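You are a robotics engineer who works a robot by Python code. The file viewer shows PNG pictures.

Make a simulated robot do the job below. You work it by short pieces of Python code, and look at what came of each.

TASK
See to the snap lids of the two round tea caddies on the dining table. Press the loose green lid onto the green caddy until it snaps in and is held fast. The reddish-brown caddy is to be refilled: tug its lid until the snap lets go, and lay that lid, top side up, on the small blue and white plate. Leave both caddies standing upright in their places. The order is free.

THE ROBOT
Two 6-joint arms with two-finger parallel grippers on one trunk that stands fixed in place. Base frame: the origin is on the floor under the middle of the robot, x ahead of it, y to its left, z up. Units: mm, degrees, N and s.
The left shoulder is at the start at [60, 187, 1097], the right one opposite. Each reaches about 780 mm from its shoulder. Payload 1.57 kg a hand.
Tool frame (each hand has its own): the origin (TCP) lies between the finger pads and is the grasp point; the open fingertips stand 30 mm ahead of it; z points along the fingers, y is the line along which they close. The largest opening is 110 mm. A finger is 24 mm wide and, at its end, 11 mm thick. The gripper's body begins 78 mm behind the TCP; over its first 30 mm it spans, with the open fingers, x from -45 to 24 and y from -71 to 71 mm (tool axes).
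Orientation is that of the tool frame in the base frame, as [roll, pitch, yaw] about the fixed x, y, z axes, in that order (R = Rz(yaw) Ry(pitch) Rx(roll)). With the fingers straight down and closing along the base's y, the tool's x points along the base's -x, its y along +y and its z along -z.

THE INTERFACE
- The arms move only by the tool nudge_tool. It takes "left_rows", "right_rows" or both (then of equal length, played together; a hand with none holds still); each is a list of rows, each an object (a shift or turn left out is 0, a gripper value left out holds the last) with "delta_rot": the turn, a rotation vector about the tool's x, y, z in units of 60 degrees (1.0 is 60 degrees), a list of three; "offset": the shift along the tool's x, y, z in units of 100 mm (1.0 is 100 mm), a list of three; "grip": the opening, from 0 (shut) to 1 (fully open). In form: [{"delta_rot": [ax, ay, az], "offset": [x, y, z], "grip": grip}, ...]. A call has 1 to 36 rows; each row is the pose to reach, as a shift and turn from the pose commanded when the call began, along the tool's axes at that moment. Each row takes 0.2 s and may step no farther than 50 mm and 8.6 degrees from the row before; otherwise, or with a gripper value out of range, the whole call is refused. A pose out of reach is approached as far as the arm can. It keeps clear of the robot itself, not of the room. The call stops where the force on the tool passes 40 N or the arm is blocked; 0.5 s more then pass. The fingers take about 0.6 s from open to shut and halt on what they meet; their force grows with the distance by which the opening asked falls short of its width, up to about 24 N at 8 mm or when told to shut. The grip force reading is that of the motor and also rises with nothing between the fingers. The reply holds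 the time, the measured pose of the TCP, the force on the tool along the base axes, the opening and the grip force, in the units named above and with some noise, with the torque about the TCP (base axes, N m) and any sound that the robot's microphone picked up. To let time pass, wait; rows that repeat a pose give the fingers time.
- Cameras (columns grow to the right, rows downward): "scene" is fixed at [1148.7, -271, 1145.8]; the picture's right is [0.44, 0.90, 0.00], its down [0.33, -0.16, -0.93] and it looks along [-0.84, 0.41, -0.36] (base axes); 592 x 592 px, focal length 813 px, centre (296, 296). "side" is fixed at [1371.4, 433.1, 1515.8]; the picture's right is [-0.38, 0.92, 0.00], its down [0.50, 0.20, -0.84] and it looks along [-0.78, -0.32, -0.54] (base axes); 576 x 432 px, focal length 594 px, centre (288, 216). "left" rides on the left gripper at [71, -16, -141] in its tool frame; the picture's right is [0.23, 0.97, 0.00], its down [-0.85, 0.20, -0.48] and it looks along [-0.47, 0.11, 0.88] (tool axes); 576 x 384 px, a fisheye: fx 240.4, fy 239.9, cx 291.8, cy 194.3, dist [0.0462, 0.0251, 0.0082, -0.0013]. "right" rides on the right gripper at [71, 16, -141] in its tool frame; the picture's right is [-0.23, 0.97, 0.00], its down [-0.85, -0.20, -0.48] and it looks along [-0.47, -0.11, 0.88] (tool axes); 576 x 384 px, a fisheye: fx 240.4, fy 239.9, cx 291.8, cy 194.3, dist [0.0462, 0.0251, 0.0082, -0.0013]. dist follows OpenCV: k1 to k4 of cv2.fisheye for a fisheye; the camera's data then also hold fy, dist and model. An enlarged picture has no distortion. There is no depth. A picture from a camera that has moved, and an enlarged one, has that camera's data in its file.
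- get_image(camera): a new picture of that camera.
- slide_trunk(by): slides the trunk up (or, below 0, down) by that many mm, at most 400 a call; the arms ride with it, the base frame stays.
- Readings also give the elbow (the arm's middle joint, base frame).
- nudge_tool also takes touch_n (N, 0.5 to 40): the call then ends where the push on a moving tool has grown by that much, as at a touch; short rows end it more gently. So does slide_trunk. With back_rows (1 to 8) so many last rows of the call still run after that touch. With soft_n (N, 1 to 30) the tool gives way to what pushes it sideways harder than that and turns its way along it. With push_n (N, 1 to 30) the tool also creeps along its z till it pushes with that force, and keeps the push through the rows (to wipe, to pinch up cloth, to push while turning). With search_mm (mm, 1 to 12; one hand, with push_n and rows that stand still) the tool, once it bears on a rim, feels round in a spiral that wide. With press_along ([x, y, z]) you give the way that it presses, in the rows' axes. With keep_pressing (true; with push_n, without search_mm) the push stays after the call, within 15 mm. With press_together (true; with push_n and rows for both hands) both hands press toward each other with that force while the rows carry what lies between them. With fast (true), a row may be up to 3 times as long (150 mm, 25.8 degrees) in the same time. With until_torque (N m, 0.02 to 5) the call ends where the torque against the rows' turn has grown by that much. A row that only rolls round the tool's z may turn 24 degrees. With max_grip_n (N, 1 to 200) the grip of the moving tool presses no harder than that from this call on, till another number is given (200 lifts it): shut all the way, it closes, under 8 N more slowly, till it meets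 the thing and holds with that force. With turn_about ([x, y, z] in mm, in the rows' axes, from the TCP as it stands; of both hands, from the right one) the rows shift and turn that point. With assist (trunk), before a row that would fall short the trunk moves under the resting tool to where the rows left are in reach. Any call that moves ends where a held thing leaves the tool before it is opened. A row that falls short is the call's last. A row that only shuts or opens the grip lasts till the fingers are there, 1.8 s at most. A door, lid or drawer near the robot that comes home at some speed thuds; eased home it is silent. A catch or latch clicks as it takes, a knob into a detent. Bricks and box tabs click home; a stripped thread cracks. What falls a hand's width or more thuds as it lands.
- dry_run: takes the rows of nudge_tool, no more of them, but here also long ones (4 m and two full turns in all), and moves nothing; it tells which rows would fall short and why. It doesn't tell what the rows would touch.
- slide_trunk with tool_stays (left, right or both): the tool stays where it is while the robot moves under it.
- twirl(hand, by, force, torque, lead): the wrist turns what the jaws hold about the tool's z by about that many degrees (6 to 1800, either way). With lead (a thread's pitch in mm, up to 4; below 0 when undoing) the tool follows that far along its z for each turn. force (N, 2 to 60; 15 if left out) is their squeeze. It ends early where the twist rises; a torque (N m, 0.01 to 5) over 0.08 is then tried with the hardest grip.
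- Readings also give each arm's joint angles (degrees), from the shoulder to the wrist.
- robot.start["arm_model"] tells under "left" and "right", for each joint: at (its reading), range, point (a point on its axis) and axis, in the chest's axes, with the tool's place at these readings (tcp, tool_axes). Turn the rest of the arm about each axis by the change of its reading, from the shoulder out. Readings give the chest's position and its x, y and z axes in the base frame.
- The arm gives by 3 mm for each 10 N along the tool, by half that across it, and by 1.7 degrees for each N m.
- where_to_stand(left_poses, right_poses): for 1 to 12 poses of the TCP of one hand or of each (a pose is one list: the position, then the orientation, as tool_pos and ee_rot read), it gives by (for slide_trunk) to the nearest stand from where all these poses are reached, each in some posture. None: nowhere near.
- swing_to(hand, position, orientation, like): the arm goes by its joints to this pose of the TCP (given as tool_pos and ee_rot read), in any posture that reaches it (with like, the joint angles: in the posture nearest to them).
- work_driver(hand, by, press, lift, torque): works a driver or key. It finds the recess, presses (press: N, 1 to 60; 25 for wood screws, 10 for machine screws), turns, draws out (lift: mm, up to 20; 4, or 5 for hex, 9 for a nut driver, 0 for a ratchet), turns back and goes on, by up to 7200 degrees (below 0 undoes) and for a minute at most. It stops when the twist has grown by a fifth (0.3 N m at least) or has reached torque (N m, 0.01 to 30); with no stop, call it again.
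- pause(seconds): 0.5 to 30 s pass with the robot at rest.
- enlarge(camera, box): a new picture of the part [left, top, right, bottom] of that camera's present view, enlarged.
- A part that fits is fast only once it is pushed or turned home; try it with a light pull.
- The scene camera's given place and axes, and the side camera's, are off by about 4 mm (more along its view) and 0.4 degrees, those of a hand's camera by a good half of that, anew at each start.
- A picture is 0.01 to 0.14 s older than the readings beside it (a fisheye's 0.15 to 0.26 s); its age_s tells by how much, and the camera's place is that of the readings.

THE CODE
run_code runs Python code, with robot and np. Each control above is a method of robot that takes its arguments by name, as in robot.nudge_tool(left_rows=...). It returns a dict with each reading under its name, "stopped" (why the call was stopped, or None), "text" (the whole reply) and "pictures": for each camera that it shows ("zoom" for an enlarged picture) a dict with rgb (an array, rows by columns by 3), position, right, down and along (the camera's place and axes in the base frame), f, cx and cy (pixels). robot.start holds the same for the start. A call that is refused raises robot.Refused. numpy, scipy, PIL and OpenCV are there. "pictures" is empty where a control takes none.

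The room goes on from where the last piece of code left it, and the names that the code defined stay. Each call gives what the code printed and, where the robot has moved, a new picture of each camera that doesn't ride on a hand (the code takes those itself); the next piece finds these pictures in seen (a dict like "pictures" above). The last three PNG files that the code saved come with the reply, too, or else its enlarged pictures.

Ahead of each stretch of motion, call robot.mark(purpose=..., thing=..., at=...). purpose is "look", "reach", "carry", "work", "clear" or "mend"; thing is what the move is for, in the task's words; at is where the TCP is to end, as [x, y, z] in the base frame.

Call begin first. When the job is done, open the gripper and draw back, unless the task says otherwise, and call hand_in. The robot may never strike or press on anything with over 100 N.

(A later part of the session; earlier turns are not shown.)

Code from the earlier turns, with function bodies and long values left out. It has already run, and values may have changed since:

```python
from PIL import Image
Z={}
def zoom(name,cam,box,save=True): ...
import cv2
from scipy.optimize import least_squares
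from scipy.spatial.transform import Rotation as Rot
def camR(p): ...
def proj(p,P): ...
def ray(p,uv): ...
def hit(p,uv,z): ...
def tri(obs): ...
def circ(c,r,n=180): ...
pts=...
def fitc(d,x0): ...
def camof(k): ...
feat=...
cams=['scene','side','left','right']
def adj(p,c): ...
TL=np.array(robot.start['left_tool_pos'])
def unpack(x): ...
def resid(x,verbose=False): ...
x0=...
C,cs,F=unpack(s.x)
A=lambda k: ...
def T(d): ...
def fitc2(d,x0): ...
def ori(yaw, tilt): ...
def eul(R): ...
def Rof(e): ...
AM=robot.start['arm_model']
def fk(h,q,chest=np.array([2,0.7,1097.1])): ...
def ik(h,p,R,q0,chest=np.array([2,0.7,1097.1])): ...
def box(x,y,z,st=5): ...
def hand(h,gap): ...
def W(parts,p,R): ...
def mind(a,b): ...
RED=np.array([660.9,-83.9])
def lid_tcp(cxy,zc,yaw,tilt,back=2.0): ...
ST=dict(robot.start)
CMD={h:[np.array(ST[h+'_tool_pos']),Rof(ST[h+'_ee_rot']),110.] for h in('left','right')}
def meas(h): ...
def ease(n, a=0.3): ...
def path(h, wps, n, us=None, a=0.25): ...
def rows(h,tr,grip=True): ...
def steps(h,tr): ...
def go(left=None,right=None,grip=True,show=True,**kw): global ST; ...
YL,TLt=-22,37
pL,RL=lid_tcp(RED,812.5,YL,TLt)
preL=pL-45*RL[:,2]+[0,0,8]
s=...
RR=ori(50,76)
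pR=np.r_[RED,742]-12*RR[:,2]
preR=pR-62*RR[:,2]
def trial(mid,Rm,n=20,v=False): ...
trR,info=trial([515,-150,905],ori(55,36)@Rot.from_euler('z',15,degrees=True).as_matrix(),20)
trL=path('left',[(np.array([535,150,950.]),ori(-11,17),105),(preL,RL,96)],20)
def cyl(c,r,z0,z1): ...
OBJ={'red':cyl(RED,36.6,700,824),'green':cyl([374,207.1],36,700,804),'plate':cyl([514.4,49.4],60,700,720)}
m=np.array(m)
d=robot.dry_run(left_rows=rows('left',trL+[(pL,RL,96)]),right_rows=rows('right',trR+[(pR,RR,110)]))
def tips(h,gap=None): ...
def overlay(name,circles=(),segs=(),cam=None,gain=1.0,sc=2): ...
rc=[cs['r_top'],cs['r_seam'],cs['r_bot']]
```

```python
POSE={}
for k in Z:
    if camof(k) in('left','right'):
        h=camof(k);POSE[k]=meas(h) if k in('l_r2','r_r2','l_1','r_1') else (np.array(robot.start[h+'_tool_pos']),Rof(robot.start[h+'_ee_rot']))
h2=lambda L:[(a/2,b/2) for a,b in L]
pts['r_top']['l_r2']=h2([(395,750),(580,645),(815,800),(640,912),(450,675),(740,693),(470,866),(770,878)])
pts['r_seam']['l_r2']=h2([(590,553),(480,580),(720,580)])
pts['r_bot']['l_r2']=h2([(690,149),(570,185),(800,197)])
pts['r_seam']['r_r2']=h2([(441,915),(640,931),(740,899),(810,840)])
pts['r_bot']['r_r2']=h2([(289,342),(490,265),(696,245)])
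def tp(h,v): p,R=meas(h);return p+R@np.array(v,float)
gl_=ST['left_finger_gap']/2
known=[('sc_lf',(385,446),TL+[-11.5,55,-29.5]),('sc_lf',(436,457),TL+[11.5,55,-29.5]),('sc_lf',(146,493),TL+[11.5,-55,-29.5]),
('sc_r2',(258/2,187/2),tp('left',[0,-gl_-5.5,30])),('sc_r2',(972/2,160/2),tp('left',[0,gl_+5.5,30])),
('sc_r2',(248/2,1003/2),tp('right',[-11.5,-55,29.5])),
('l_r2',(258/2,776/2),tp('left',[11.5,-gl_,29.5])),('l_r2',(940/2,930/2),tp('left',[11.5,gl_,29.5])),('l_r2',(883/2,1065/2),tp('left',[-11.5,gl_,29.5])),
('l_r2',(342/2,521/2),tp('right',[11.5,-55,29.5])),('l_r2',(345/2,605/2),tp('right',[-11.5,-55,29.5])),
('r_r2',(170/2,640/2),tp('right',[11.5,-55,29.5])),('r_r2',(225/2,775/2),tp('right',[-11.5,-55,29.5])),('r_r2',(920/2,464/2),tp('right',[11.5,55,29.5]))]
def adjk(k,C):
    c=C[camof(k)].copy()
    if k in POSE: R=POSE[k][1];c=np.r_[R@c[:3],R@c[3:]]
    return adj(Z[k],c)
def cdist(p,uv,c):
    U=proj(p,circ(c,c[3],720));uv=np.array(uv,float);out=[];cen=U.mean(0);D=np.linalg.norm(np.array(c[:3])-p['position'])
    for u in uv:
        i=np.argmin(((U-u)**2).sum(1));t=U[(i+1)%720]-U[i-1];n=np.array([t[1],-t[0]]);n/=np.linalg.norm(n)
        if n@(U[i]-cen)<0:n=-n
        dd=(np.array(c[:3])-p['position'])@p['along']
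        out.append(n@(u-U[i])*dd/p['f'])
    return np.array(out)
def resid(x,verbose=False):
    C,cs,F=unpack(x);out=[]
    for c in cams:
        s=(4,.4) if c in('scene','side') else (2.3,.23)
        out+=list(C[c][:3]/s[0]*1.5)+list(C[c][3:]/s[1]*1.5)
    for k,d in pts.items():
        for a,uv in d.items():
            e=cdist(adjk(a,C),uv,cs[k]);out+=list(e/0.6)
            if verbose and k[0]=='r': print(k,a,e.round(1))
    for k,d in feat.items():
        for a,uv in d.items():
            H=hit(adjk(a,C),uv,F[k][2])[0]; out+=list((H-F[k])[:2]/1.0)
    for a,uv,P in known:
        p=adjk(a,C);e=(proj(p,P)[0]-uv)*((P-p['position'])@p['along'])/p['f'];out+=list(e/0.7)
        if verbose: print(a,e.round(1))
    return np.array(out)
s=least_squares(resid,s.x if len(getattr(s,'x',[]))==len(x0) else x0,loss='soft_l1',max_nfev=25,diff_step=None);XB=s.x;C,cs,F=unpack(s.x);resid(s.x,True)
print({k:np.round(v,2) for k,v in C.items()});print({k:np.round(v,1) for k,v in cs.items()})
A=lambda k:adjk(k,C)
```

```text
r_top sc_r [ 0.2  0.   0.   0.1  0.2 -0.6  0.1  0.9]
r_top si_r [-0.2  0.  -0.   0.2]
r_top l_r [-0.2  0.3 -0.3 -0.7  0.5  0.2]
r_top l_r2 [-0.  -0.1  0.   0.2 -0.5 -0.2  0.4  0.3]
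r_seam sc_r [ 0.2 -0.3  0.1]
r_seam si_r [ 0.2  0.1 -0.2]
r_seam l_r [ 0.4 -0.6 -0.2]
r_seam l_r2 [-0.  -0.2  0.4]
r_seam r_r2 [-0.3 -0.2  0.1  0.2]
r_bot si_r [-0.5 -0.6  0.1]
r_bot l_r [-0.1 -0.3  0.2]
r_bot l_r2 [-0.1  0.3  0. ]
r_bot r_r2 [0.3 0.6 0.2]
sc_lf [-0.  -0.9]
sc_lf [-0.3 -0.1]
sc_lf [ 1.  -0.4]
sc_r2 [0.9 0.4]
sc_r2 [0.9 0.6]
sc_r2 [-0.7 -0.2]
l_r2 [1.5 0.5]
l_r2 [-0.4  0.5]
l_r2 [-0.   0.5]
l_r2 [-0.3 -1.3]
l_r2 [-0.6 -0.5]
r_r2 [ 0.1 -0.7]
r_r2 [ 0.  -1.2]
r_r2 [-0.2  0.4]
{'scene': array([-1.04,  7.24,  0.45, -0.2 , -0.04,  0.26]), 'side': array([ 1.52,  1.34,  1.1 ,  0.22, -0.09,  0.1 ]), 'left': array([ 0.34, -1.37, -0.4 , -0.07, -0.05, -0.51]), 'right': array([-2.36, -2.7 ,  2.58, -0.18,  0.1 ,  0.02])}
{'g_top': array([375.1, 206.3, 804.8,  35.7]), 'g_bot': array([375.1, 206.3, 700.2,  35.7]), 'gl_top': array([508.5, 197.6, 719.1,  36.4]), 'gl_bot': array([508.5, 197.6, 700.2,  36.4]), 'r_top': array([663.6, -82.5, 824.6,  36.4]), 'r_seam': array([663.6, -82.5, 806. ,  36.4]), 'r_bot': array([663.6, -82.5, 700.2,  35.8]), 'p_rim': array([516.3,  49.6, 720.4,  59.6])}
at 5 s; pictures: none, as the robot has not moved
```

```python
RED=np.array(cs['r_top'][:2]);ZT=700.2
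for h in('left','right'): CMD[h][0]=meas(h)[0]
pL,RL=lid_tcp(RED,813.0,YL,TLt,back=1.5);pR=np.r_[RED,743]-12*RR[:,2]
trR=path('right',[(pR,RR,88)],7)+[(pR,RR,76),(pR,RR,66),(pR,RR,0),(pR,RR,0)]
trL=path('left',[(pL,RL,86)],9)+[(pL,RL,86)]*2
print(pL,pR,steps('left',trL),steps('right',trR))
robot.mark(purpose='reach',thing='reddish-brown caddy and its lid',at=pL.tolist())
go(trL,trR)
def look(h,name,box=None):
    if box is None:
        p=robot.get_image(camera=h)['pictures'][h];Z[name]=p
    else:
        p=robot.enlarge(camera=h,box=box)['pictures']['zoom'];Z[name]=p
    if h in('left','right'): POSE[name]=meas(h)
    return p
look('left','l_r3',[190,70,390,270]);look('scene','sc_r3',[150,390,320,560])
rc=[cs['r_top'],cs['r_seam']]
overlay('l_r3',rc,tips('left'),cam=A('l_r3'),gain=1.4);overlay('sc_r3',rc,tips('left'),cam=A('sc_r3'),gain=1.2)
```

```text
[654.30949045 -78.7990648  844.18084558] [656.06994916 -91.45367722 745.90306275] (np.float64(7.9), np.float64(0.0)) (np.float64(12.4), np.float64(0.0))
t: 8.3
left_tool_pos: [652.7, -79.4, 843.4]
left_ee_rot: [179.9, 36.7, 158.0]
left_wrist_force: [0.6, 0.2, 0.0]
left_mean force: [0.1, 0.08, 0.19]
left_wrist_torque: [-0.02, -0.03, 0.0]
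left_finger_gap: 86.6
left_grip_force: 0.2
left_joint angles: [-25.2, 70.2, 0.0, 56.2, -7.1, 17.0, 9.3]
left_elbow: [313.4, 66.0, 1161.5]
right_tool_pos: [656.7, -91.4, 746.8]
right_ee_rot: [179.5, 76.1, -130.5]
right_wrist_force: [0.0, 0.7, -0.4]
right_mean force: [-0.09, 0.37, 0.07]
right_wrist_torque: [-0.01, 0.01, -0.01]
right_finger_gap: 71.3
right_grip_force: 23.6
right_joint angles: [10.8, 109.2, 0.0, 29.0, 102.9, 60.5, -138.0]
right_elbow: [315.8, -233.6, 972.1]
left joints allow a turn about the tool's z of: [180.0, -160.0]
right joints allow a turn about the tool's z of: [310.0, -30.0]
trunk travel left (down, up): [-625.0, 365.0]
chest position: [3.5, -1.8, 1097.0]
chest axes: [[1.0, 0.0, -0.0025], [0.0, 1.0, 0.0009], [0.0025, -0.0009, 1.0]]
at 8 s; pictures: scene, side, l_r3.png, sc_r3.png
```

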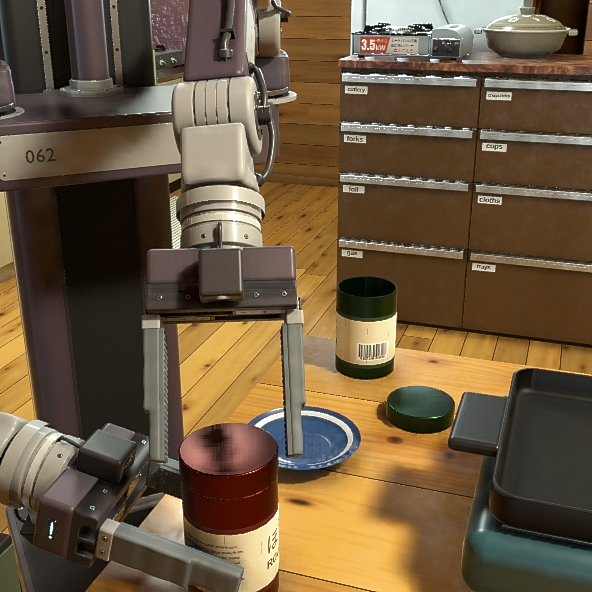

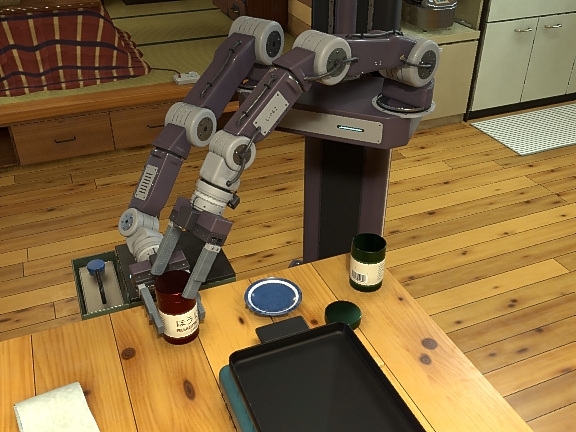

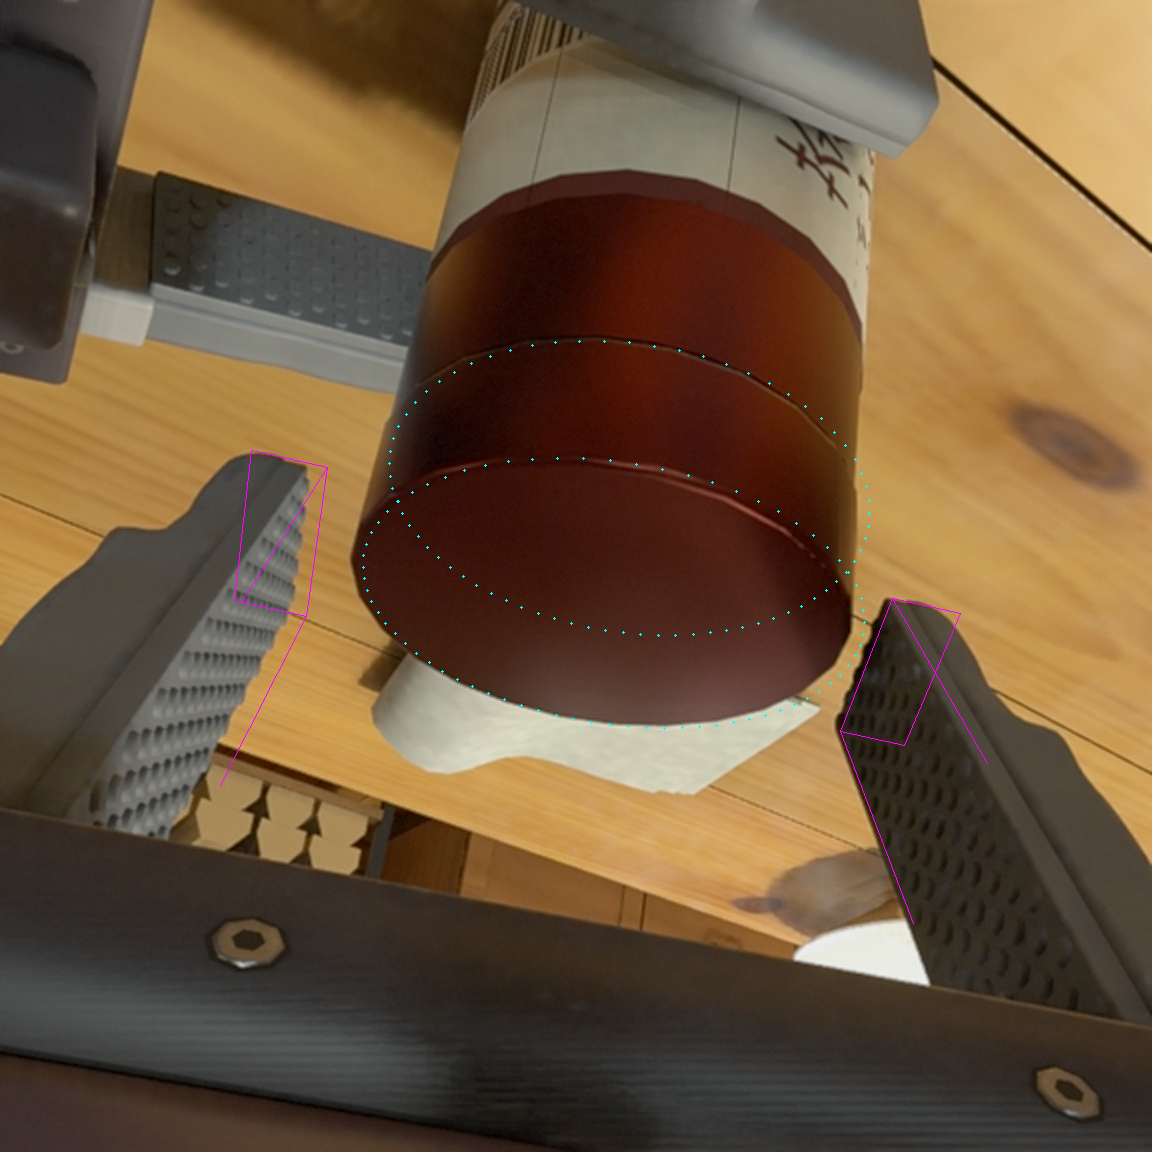

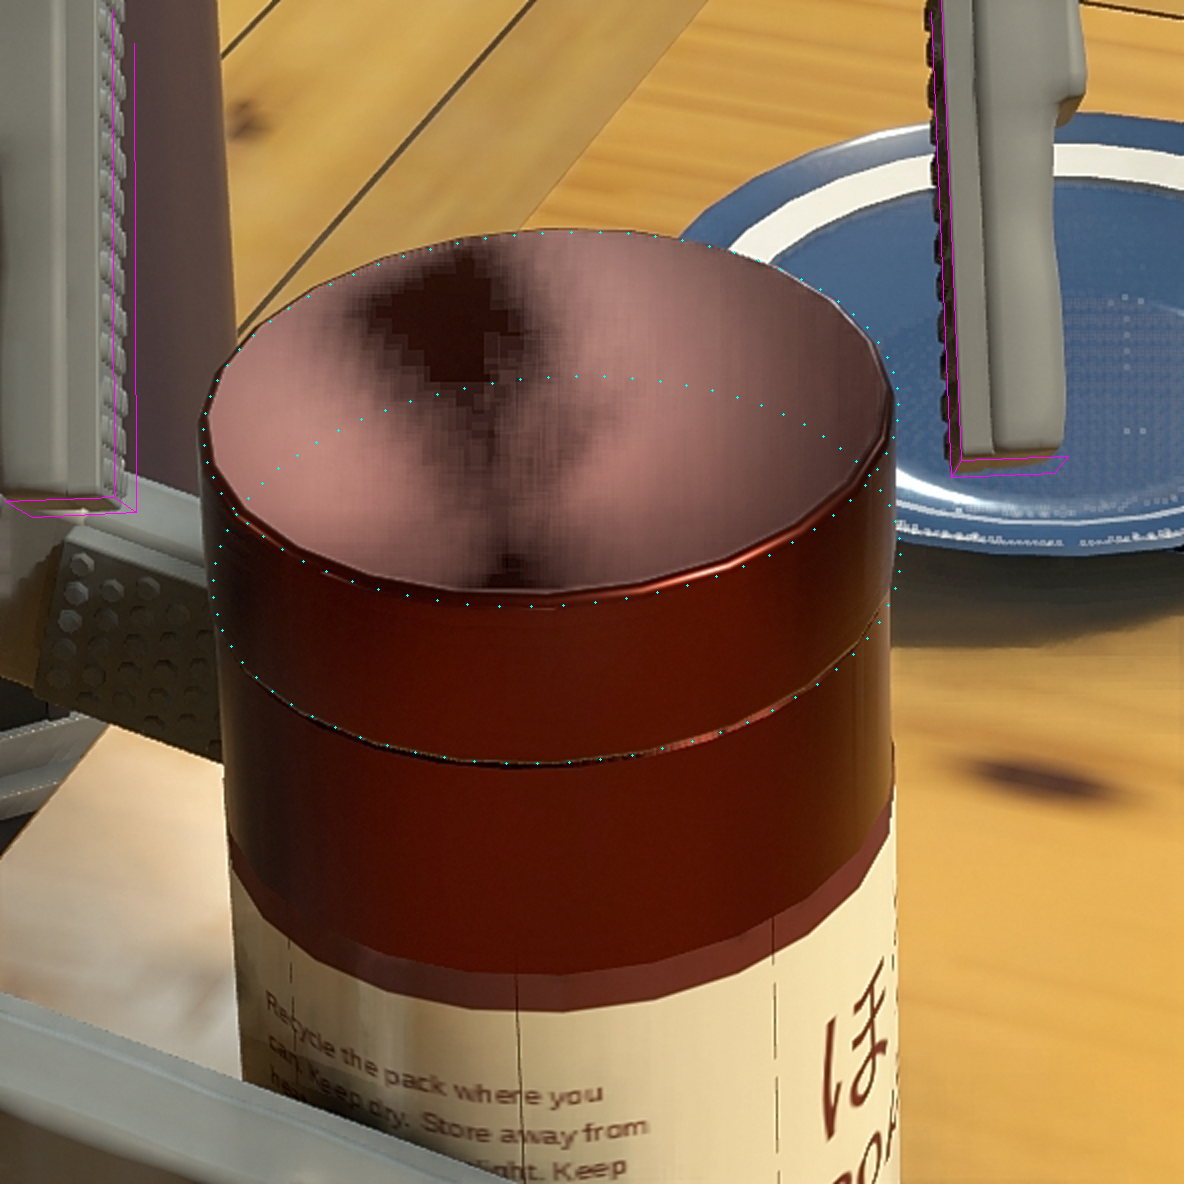

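```python
CMD['left'][0]=meas('left')[0]
pg=pL+[0,0,-0.5]
go([(pg,RL,80),(pg,RL,72),(pg,RL,0),(pg,RL,0),(pg,RL,0)])
look('side','si_r4',[135,245,235,345]);look('scene','sc_r4',[150,390,320,560])
overlay('si_r4',rc,tips('left'),cam=A('si_r4'),gain=1.4);overlay('sc_r4',[],[],cam=A('sc_r4'),gain=1.2,sc=1)
```

```text
t: 9.8
left_tool_pos: [653.2, -79.0, 845.3]
left_ee_rot: [179.8, 37.2, 157.9]
left_wrist_force: [0.8, -0.9, -0.2]
left_mean force: [0.54, -0.52, 0.17]
left_wrist_torque: [-0.07, -0.06, -0.03]
left_finger_gap: 70.1
left_grip_force: 23.7
left_joint angles: [-25.0, 70.1, 0.0, 56.5, -7.0, 16.2, 9.1]
left_elbow: [315.6, 67.6, 1162.4]
right_tool_pos: [656.5, -91.3, 746.7]
right_ee_rot: [179.8, 76.2, -130.1]
right_wrist_force: [-0.7, 1.1, -0.8]
right_mean force: [-0.45, 0.36, 0.04]
right_wrist_torque: [-0.04, -0.07, 0.01]
right_finger_gap: 71.3
right_grip_force: 23.9
right_joint angles: [10.8, 109.2, 0.0, 29.1, 103.0, 60.5, -138.2]
right_elbow: [315.8, -233.6, 972.1]
left joints allow a turn about the tool's z of: [180.0, -160.0]
trunk travel left (down, up): [-625.0, 365.0]
chest position: [3.4, -1.7, 1097.0]
chest axes: [[1.0, 0.0, -0.0025], [0.0, 1.0, 0.0009], [0.0025, -0.0009, 1.0]]
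at 10 s; pictures: scene, side, si_r4.png, sc_r4.png
```

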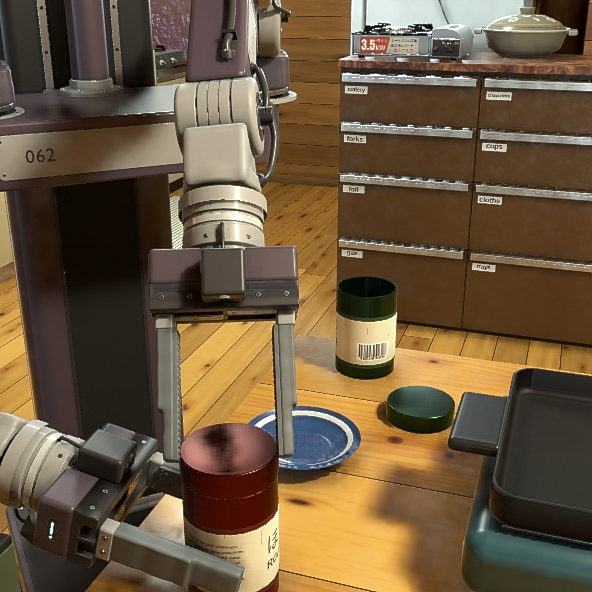

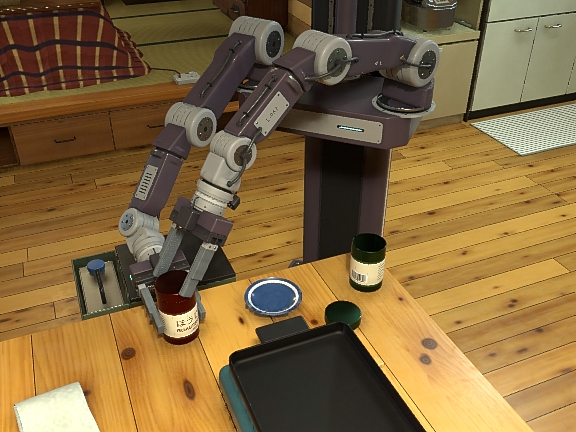

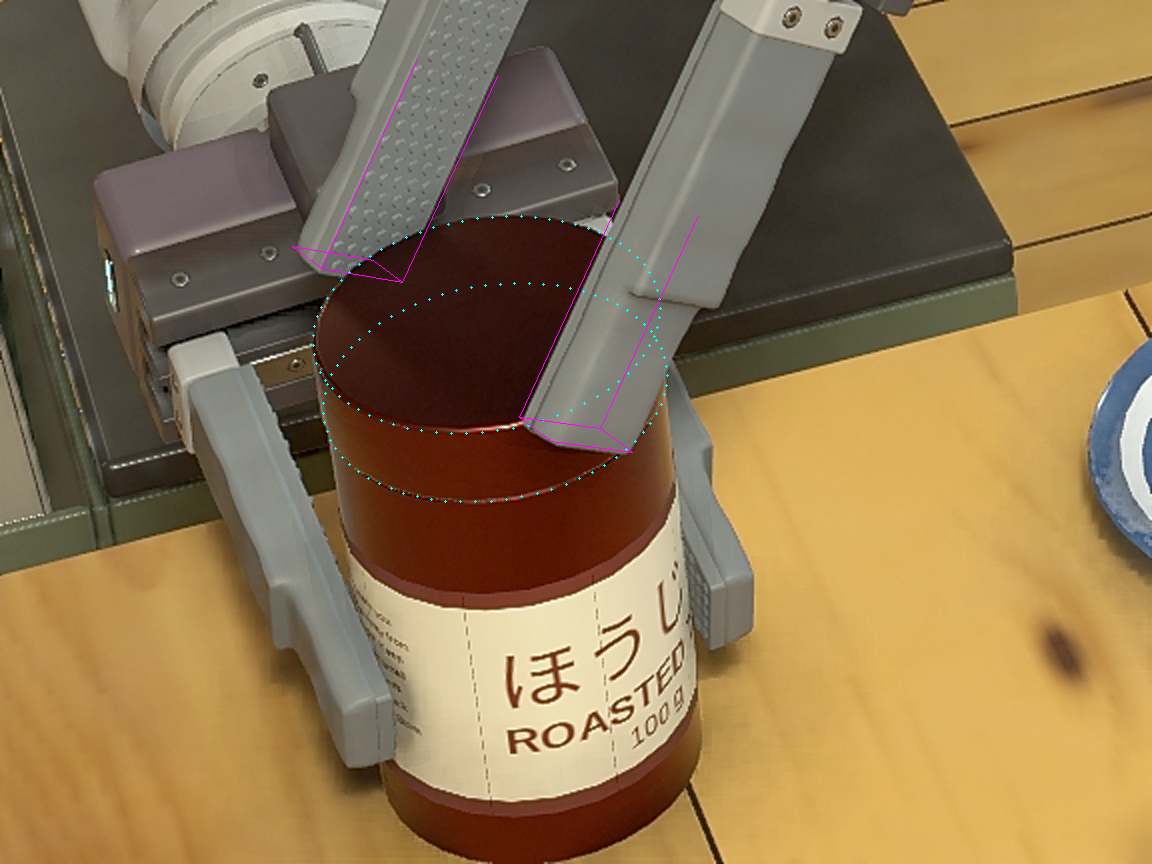

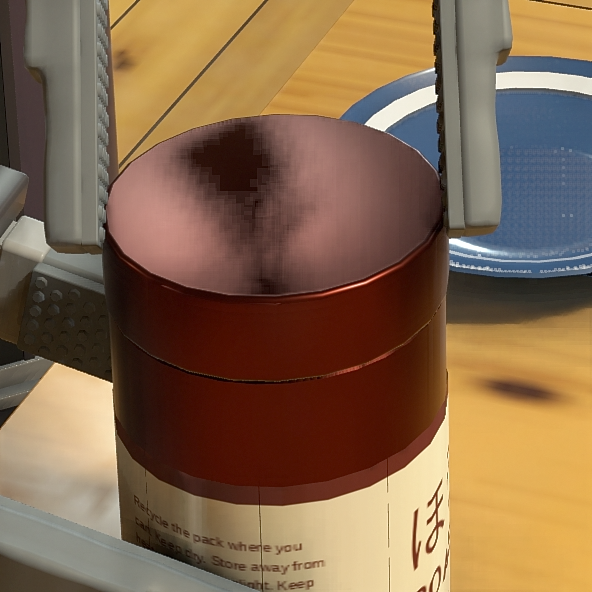

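```python
p0=CMD['left'][0].copy()
robot.mark(purpose='work',thing='lid of the reddish-brown caddy',at=(p0+[0,0,30]).tolist())
go([(p0+[0,0,d],RL,0) for d in(1.5,3.5,6,8.5,11,14,18,23,28,30)])
look('side','si_r5',[135,245,235,345]);look('scene','sc_r5',[150,370,340,560]);look('left','l_r5',[190,70,390,270])
for k in('si_r5','sc_r5','l_r5'): overlay(k,gain=1.4,sc=1)
```

```text
t: 13.1
left_tool_pos: [654.6, -80.6, 873.5]
left_ee_rot: [179.8, 36.9, 158.0]
left_wrist_force: [-0.2, -0.2, -0.2]
left_wrist_torque: [0.0, -0.01, 0.02]
left_finger_gap: 0.0
left_grip_force: 19.0
left_joint angles: [-25.1, 66.6, 0.0, 56.6, -6.0, 19.8, 8.0]
left_elbow: [307.4, 70.9, 1180.7]
right_tool_pos: [656.7, -91.4, 746.8]
right_ee_rot: [179.4, 76.2, -130.5]
right_wrist_force: [0.0, -0.2, 0.1]
right_wrist_torque: [-0.02, 0.03, 0.01]
right_finger_gap: 71.3
right_grip_force: 23.3
right_joint angles: [10.8, 109.2, 0.0, 29.0, 102.9, 60.5, -138.0]
right_elbow: [315.8, -233.6, 972.1]
left joints allow a turn about the tool's z of: [180.0, -160.0]
trunk travel left (down, up): [-625.0, 365.0]
chest position: [3.5, -1.8, 1097.0]
chest axes: [[1.0, 0.0, -0.0026], [0.0, 1.0, 0.0009], [0.0026, -0.0009, 1.0]]
heard: pop
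stopped in row 10 (left hand): the held thing left the tool; the commanded pose is now the measured one
at 13 s; pictures: scene, side, si_r5.png, sc_r5.png, l_r5.png
```

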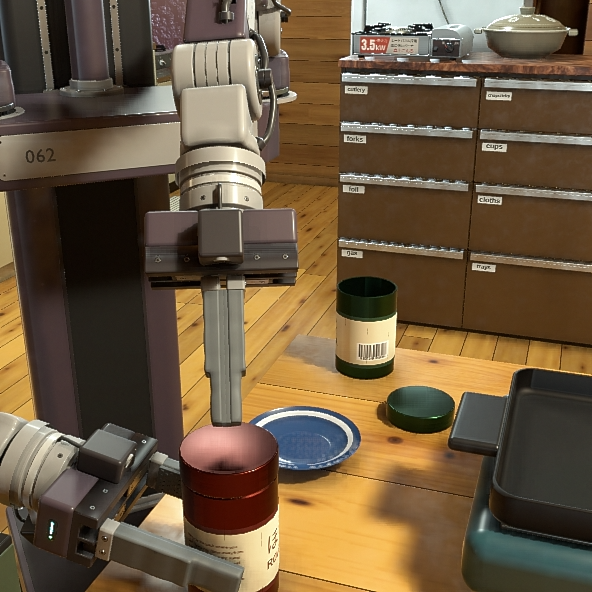

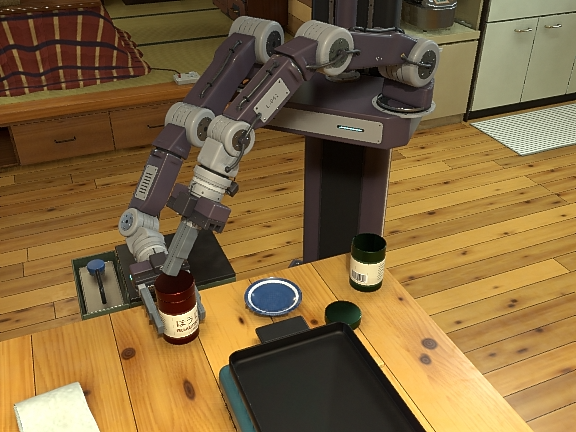

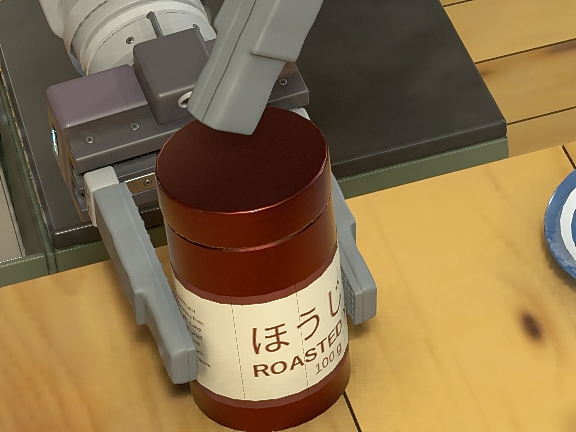

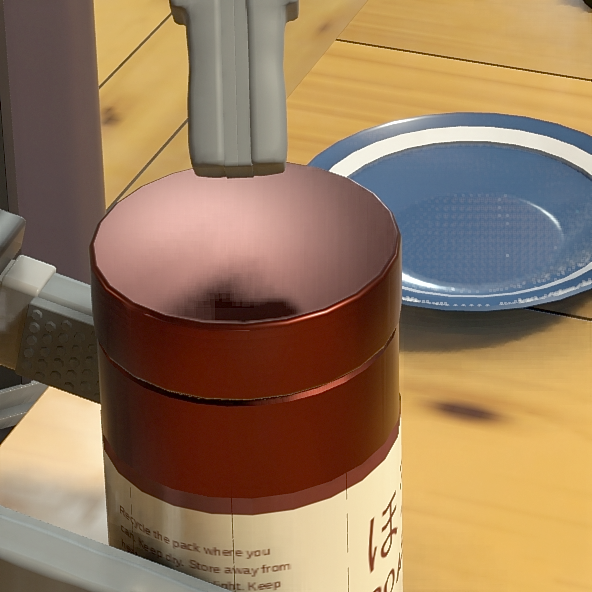

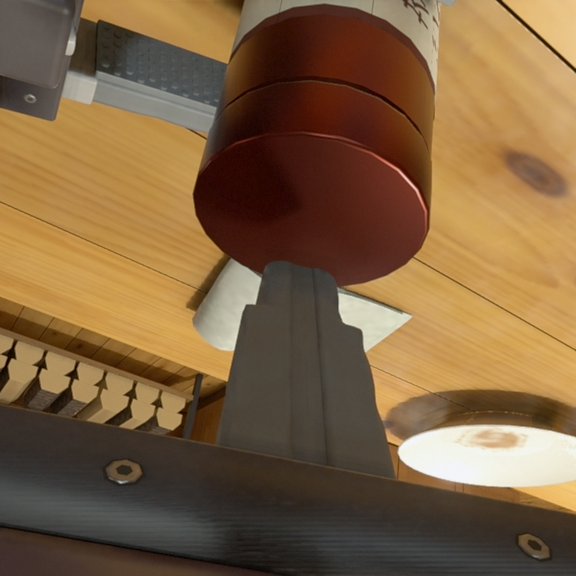

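```python
look('scene','sc_r6',[172,412,288,528]);look('side','si_r6',[145,260,209,324]);look('right','r_r6',[190,120,400,290])
overlay('sc_r6',rc,cam=A('sc_r6'),gain=1.5);overlay('si_r6',rc,cam=A('si_r6'),gain=1.6);overlay('r_r6',rc,cam=A('r_r6'),gain=1.6)
```

```text
at 13 s; pictures: sc_r6.png, si_r6.png, r_r6.png
```

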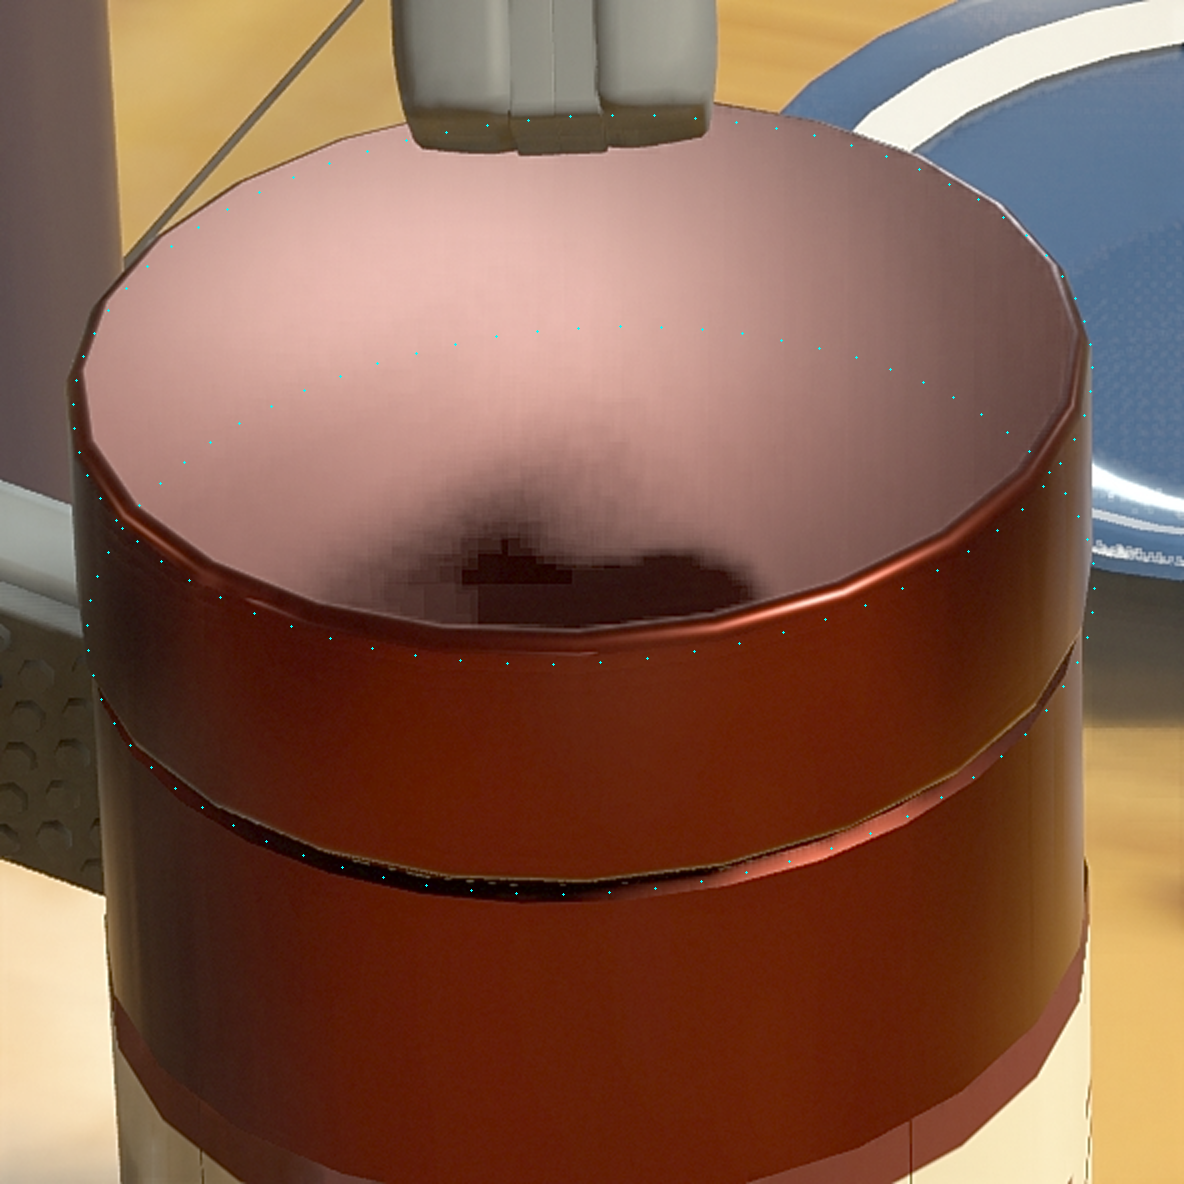

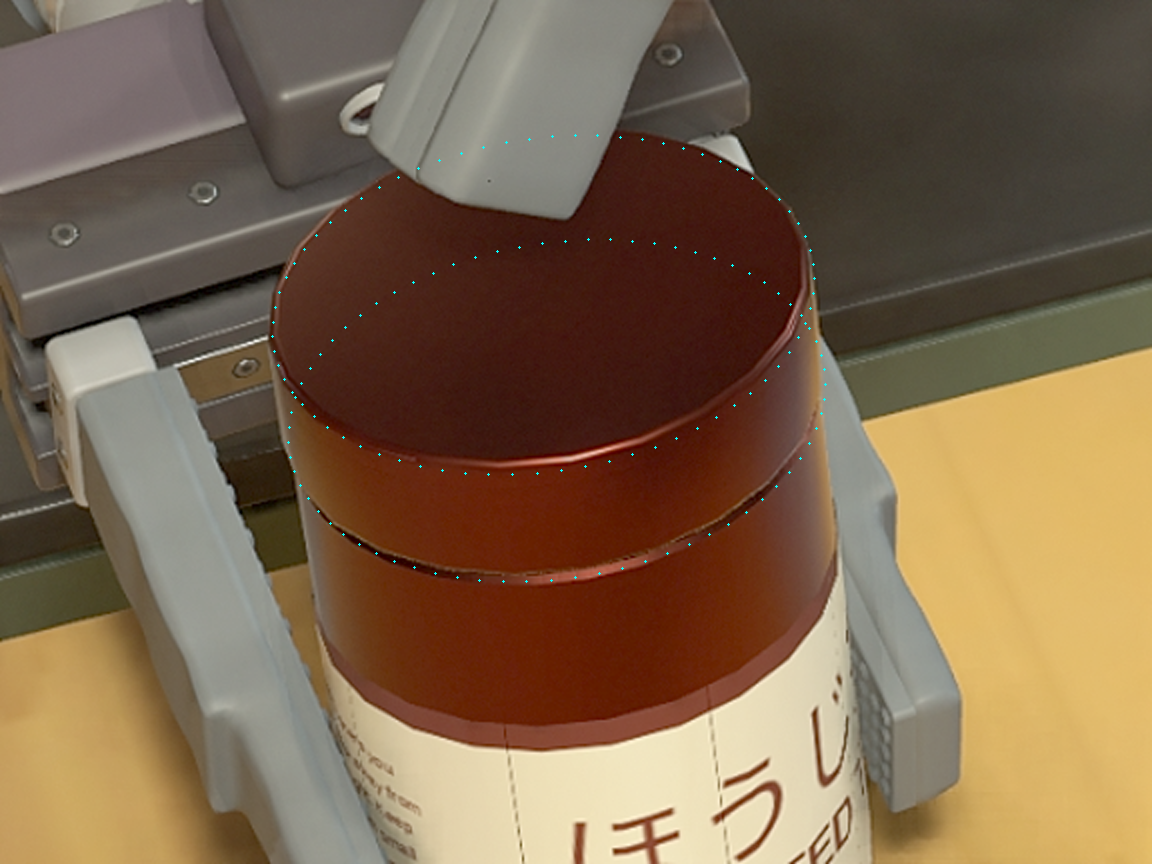

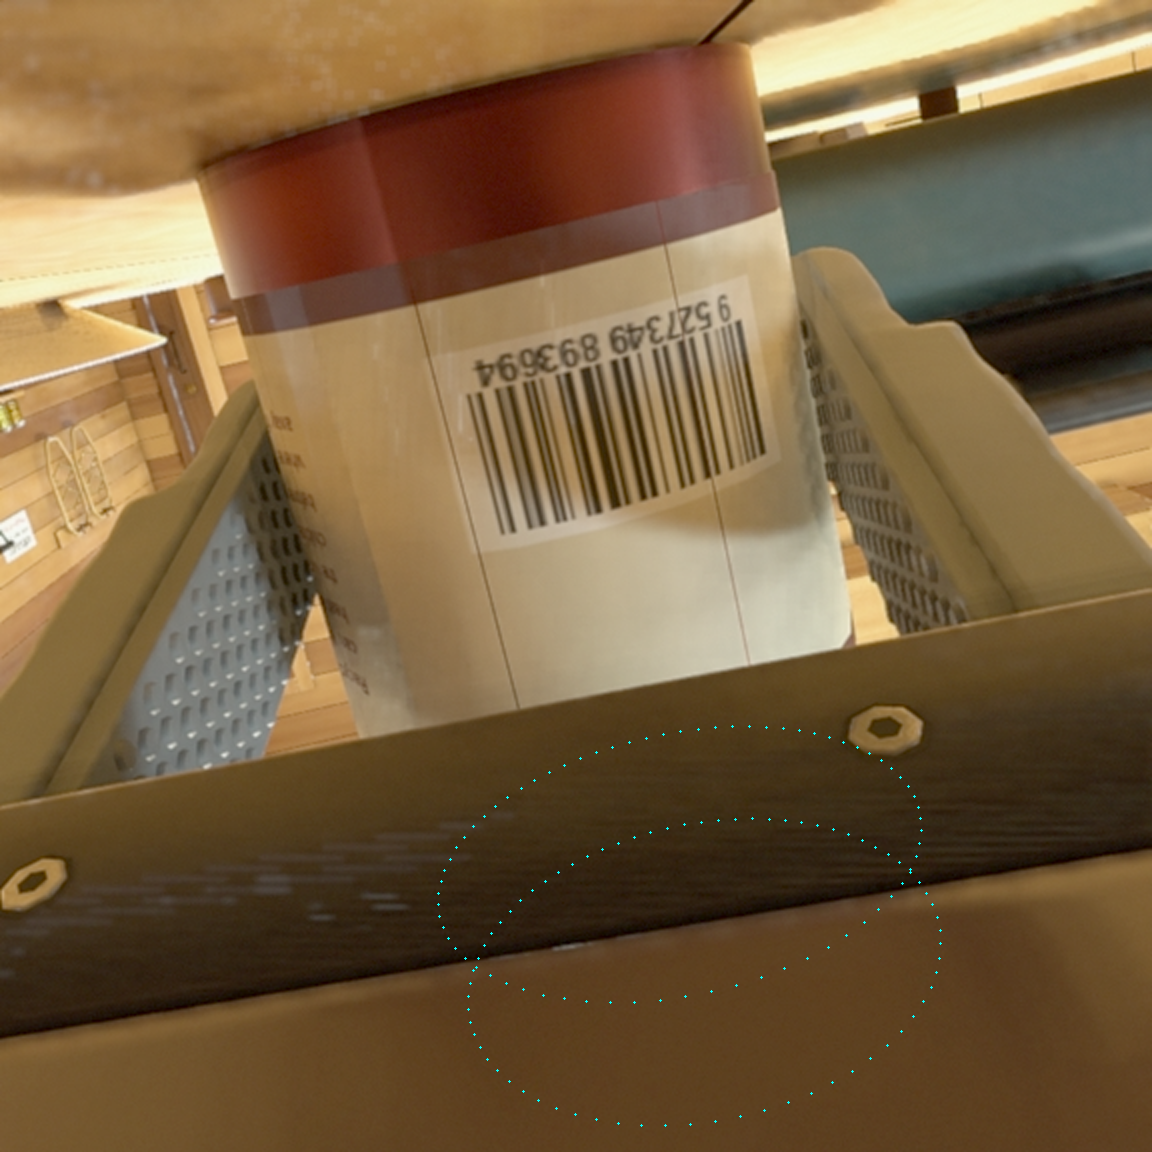

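```python
pL2,_=lid_tcp(RED+[-.2,-.3],811.0,YL,TLt,back=2.0);print(pL2,CMD['left'][0])
robot.mark(purpose='mend',thing='lid of the reddish-brown caddy',at=pL2.tolist())
c=CMD['left'];first=[(c[0].copy(),c[1],86)];CMD['left'][2]=86
tr=first+path('left',[(pL2,RL,84)],6)
go(tr)
look('scene','sc_r7',[150,390,320,560]);look('side','si_r7',[135,245,235,345])
rc2=[np.r_[RED,825.7,36.4],np.r_[RED,807,36.4]]
overlay('si_r7',rc2,tips('left'),cam=A('si_r7'),gain=1.4);overlay('sc_r7',rc2,tips('left'),cam=A('sc_r7'),gain=1.2)
print(tp('left',[12,0,30]))
```

```text
[653.64589852 -78.9117615  842.18084558] [654.6 -80.6 873.5]
t: 15.4
left_tool_pos: [653.1, -78.5, 842.4]
left_ee_rot: [179.6, 37.3, 157.9]
left_wrist_force: [-0.3, 0.4, 0.1]
left_wrist_torque: [0.0, 0.0, 0.0]
left_finger_gap: 83.8
left_grip_force: 0.2
left_joint angles: [-25.0, 70.2, 0.0, 57.0, -7.4, 15.7, 9.4]
left_elbow: [313.1, 71.9, 1161.4]
right_tool_pos: [656.7, -91.4, 746.8]
right_ee_rot: [179.4, 76.2, -130.5]
right_wrist_force: [0.5, 0.5, 0.5]
right_wrist_torque: [0.01, 0.0, 0.02]
right_finger_gap: 71.3
right_grip_force: 22.6
right_joint angles: [10.8, 109.2, 0.0, 29.1, 102.9, 60.5, -138.1]
right_elbow: [315.8, -233.6, 972.1]
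left joints allow a turn about the tool's z of: [180.0, -160.0]
trunk travel left (down, up): [-625.0, 365.0]
chest position: [3.5, -1.7, 1097.0]
chest axes: [[1.0, 0.0, -0.0026], [0.0, 1.0, 0.0009], [0.0026, -0.0009, 1.0]]
[661.17800573 -81.55409229 811.26451632]
at 15 s; pictures: scene, side, si_r7.png, sc_r7.png
```

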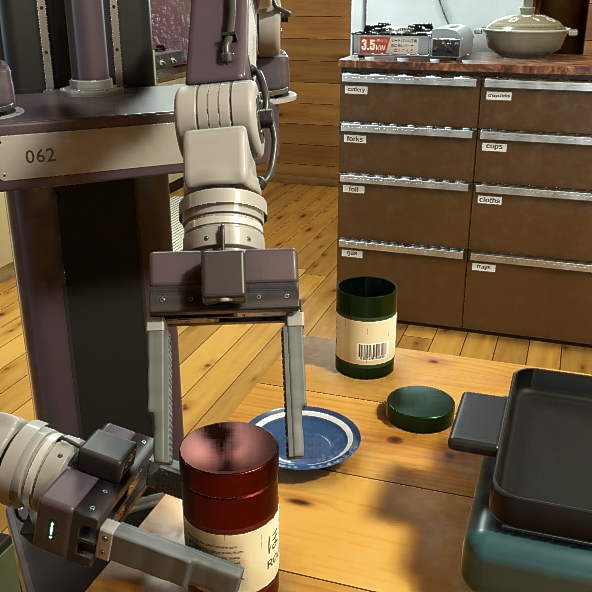

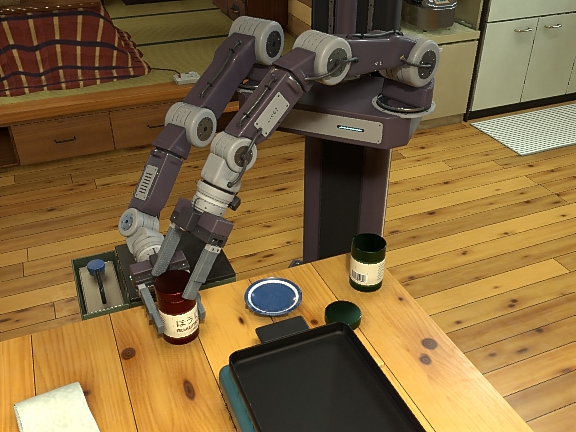

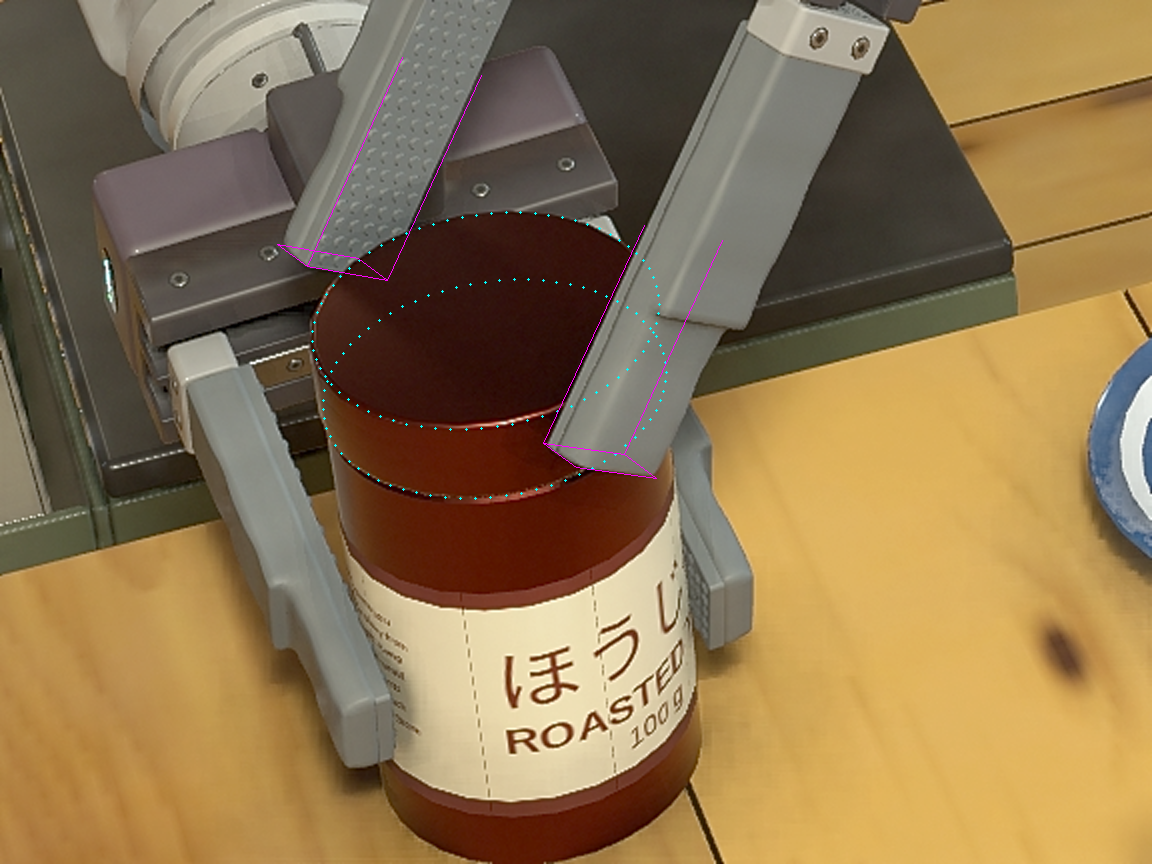

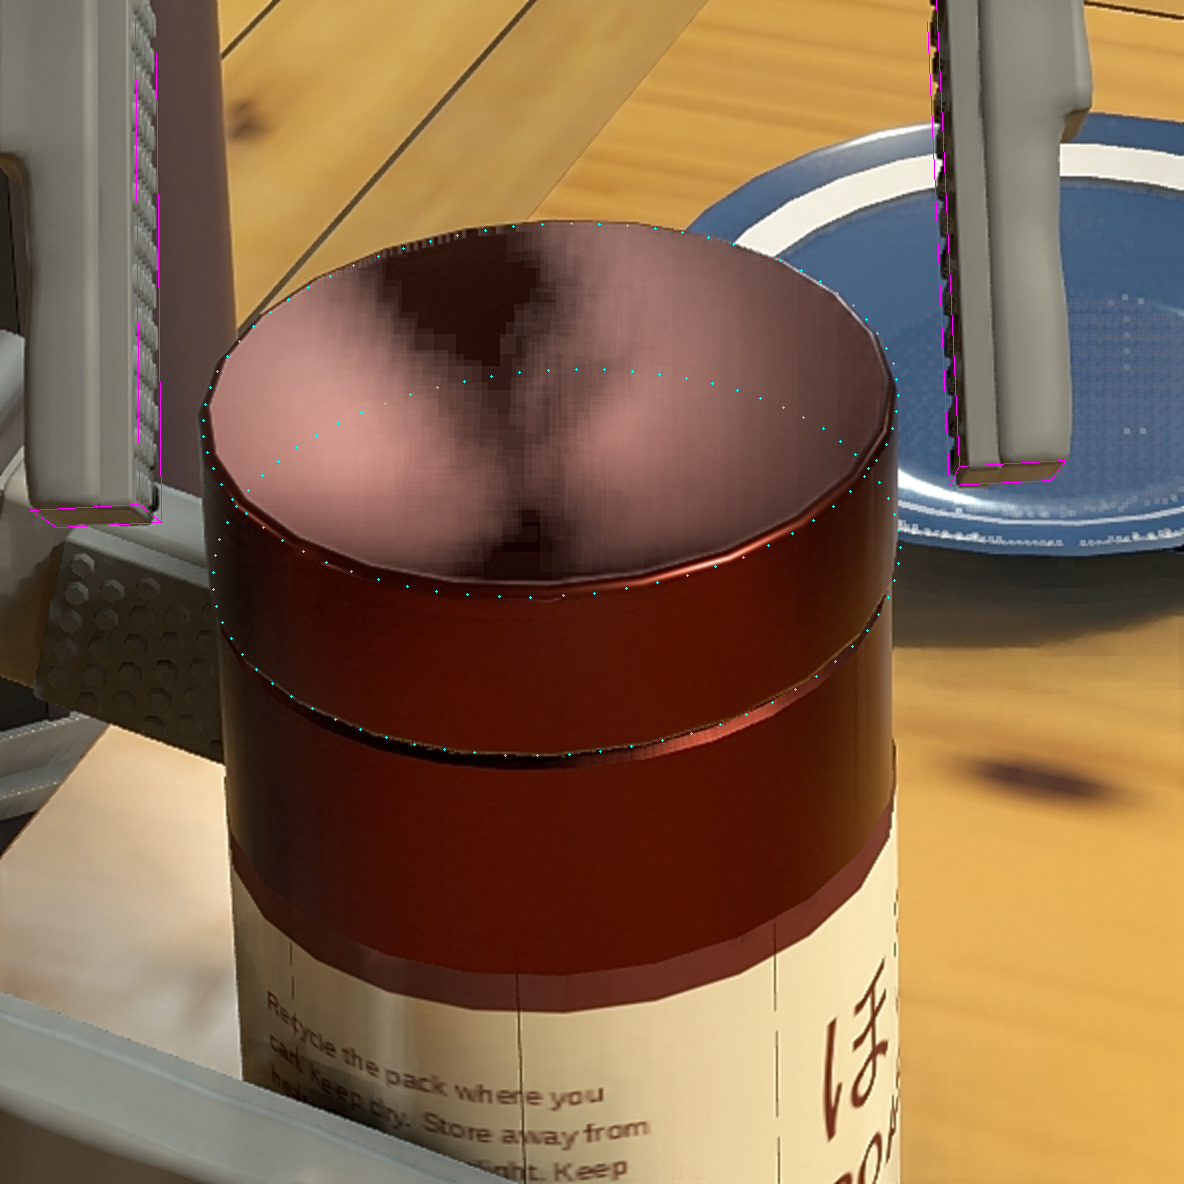

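```python
p0=CMD['left'][0].copy()
r=go([(p0,RL,76),(p0,RL,0)],show=False);print(r['left_finger_gap'],r['left_grip_force'],r['left_wrist_force'],r['left_tool_pos'],r['stopped'])
robot.mark(purpose='work',thing='lid of the reddish-brown caddy',at=(p0+[0,0,22]).tolist())
go([(p0+[0,0,d],RL,0) for d in(1.5,4,7.5,12,17,22)],touch_n=7)
look('side','si_r8',[135,245,235,345]);look('scene','sc_r8',[150,370,340,560]);look('left','l_r8',[190,70,390,270])
for k in('si_r8','sc_r8','l_r8'): overlay(k,gain=1.4,sc=1)
```

```text
69.9 23.7 [-0.2, 0.5, 0.1] [652.0, -79.4, 842.5] None
t: 18.2
left_tool_pos: [654.1, -79.2, 865.7]
left_ee_rot: [179.7, 36.9, 157.9]
left_wrist_force: [0.2, 0.3, 0.1]
left_wrist_torque: [-0.02, 0.01, -0.02]
left_finger_gap: 69.9
left_grip_force: 24.1
left_joint angles: [-24.9, 67.3, 0.0, 57.4, -6.1, 18.5, 7.9]
left_elbow: [310.3, 70.6, 1176.4]
right_tool_pos: [656.6, -91.3, 746.9]
right_ee_rot: [179.4, 76.2, -130.5]
right_wrist_force: [-0.1, -0.9, 0.6]
right_wrist_torque: [0.0, 0.0, 0.0]
right_finger_gap: 71.3
right_grip_force: 23.6
right_joint angles: [10.8, 109.2, 0.0, 29.0, 102.9, 60.5, -138.1]
right_elbow: [315.8, -233.6, 972.1]
left joints allow a turn about the tool's z of: [180.0, -160.0]
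trunk travel left (down, up): [-625.0, 365.0]
chest position: [3.4, -1.7, 1097.0]
chest axes: [[1.0, 0.0, -0.0025], [0.0, 1.0, 0.0008], [0.0025, -0.0008, 1.0]]
at 18 s; pictures: scene, side, si_r8.png, sc_r8.png, l_r8.png
```

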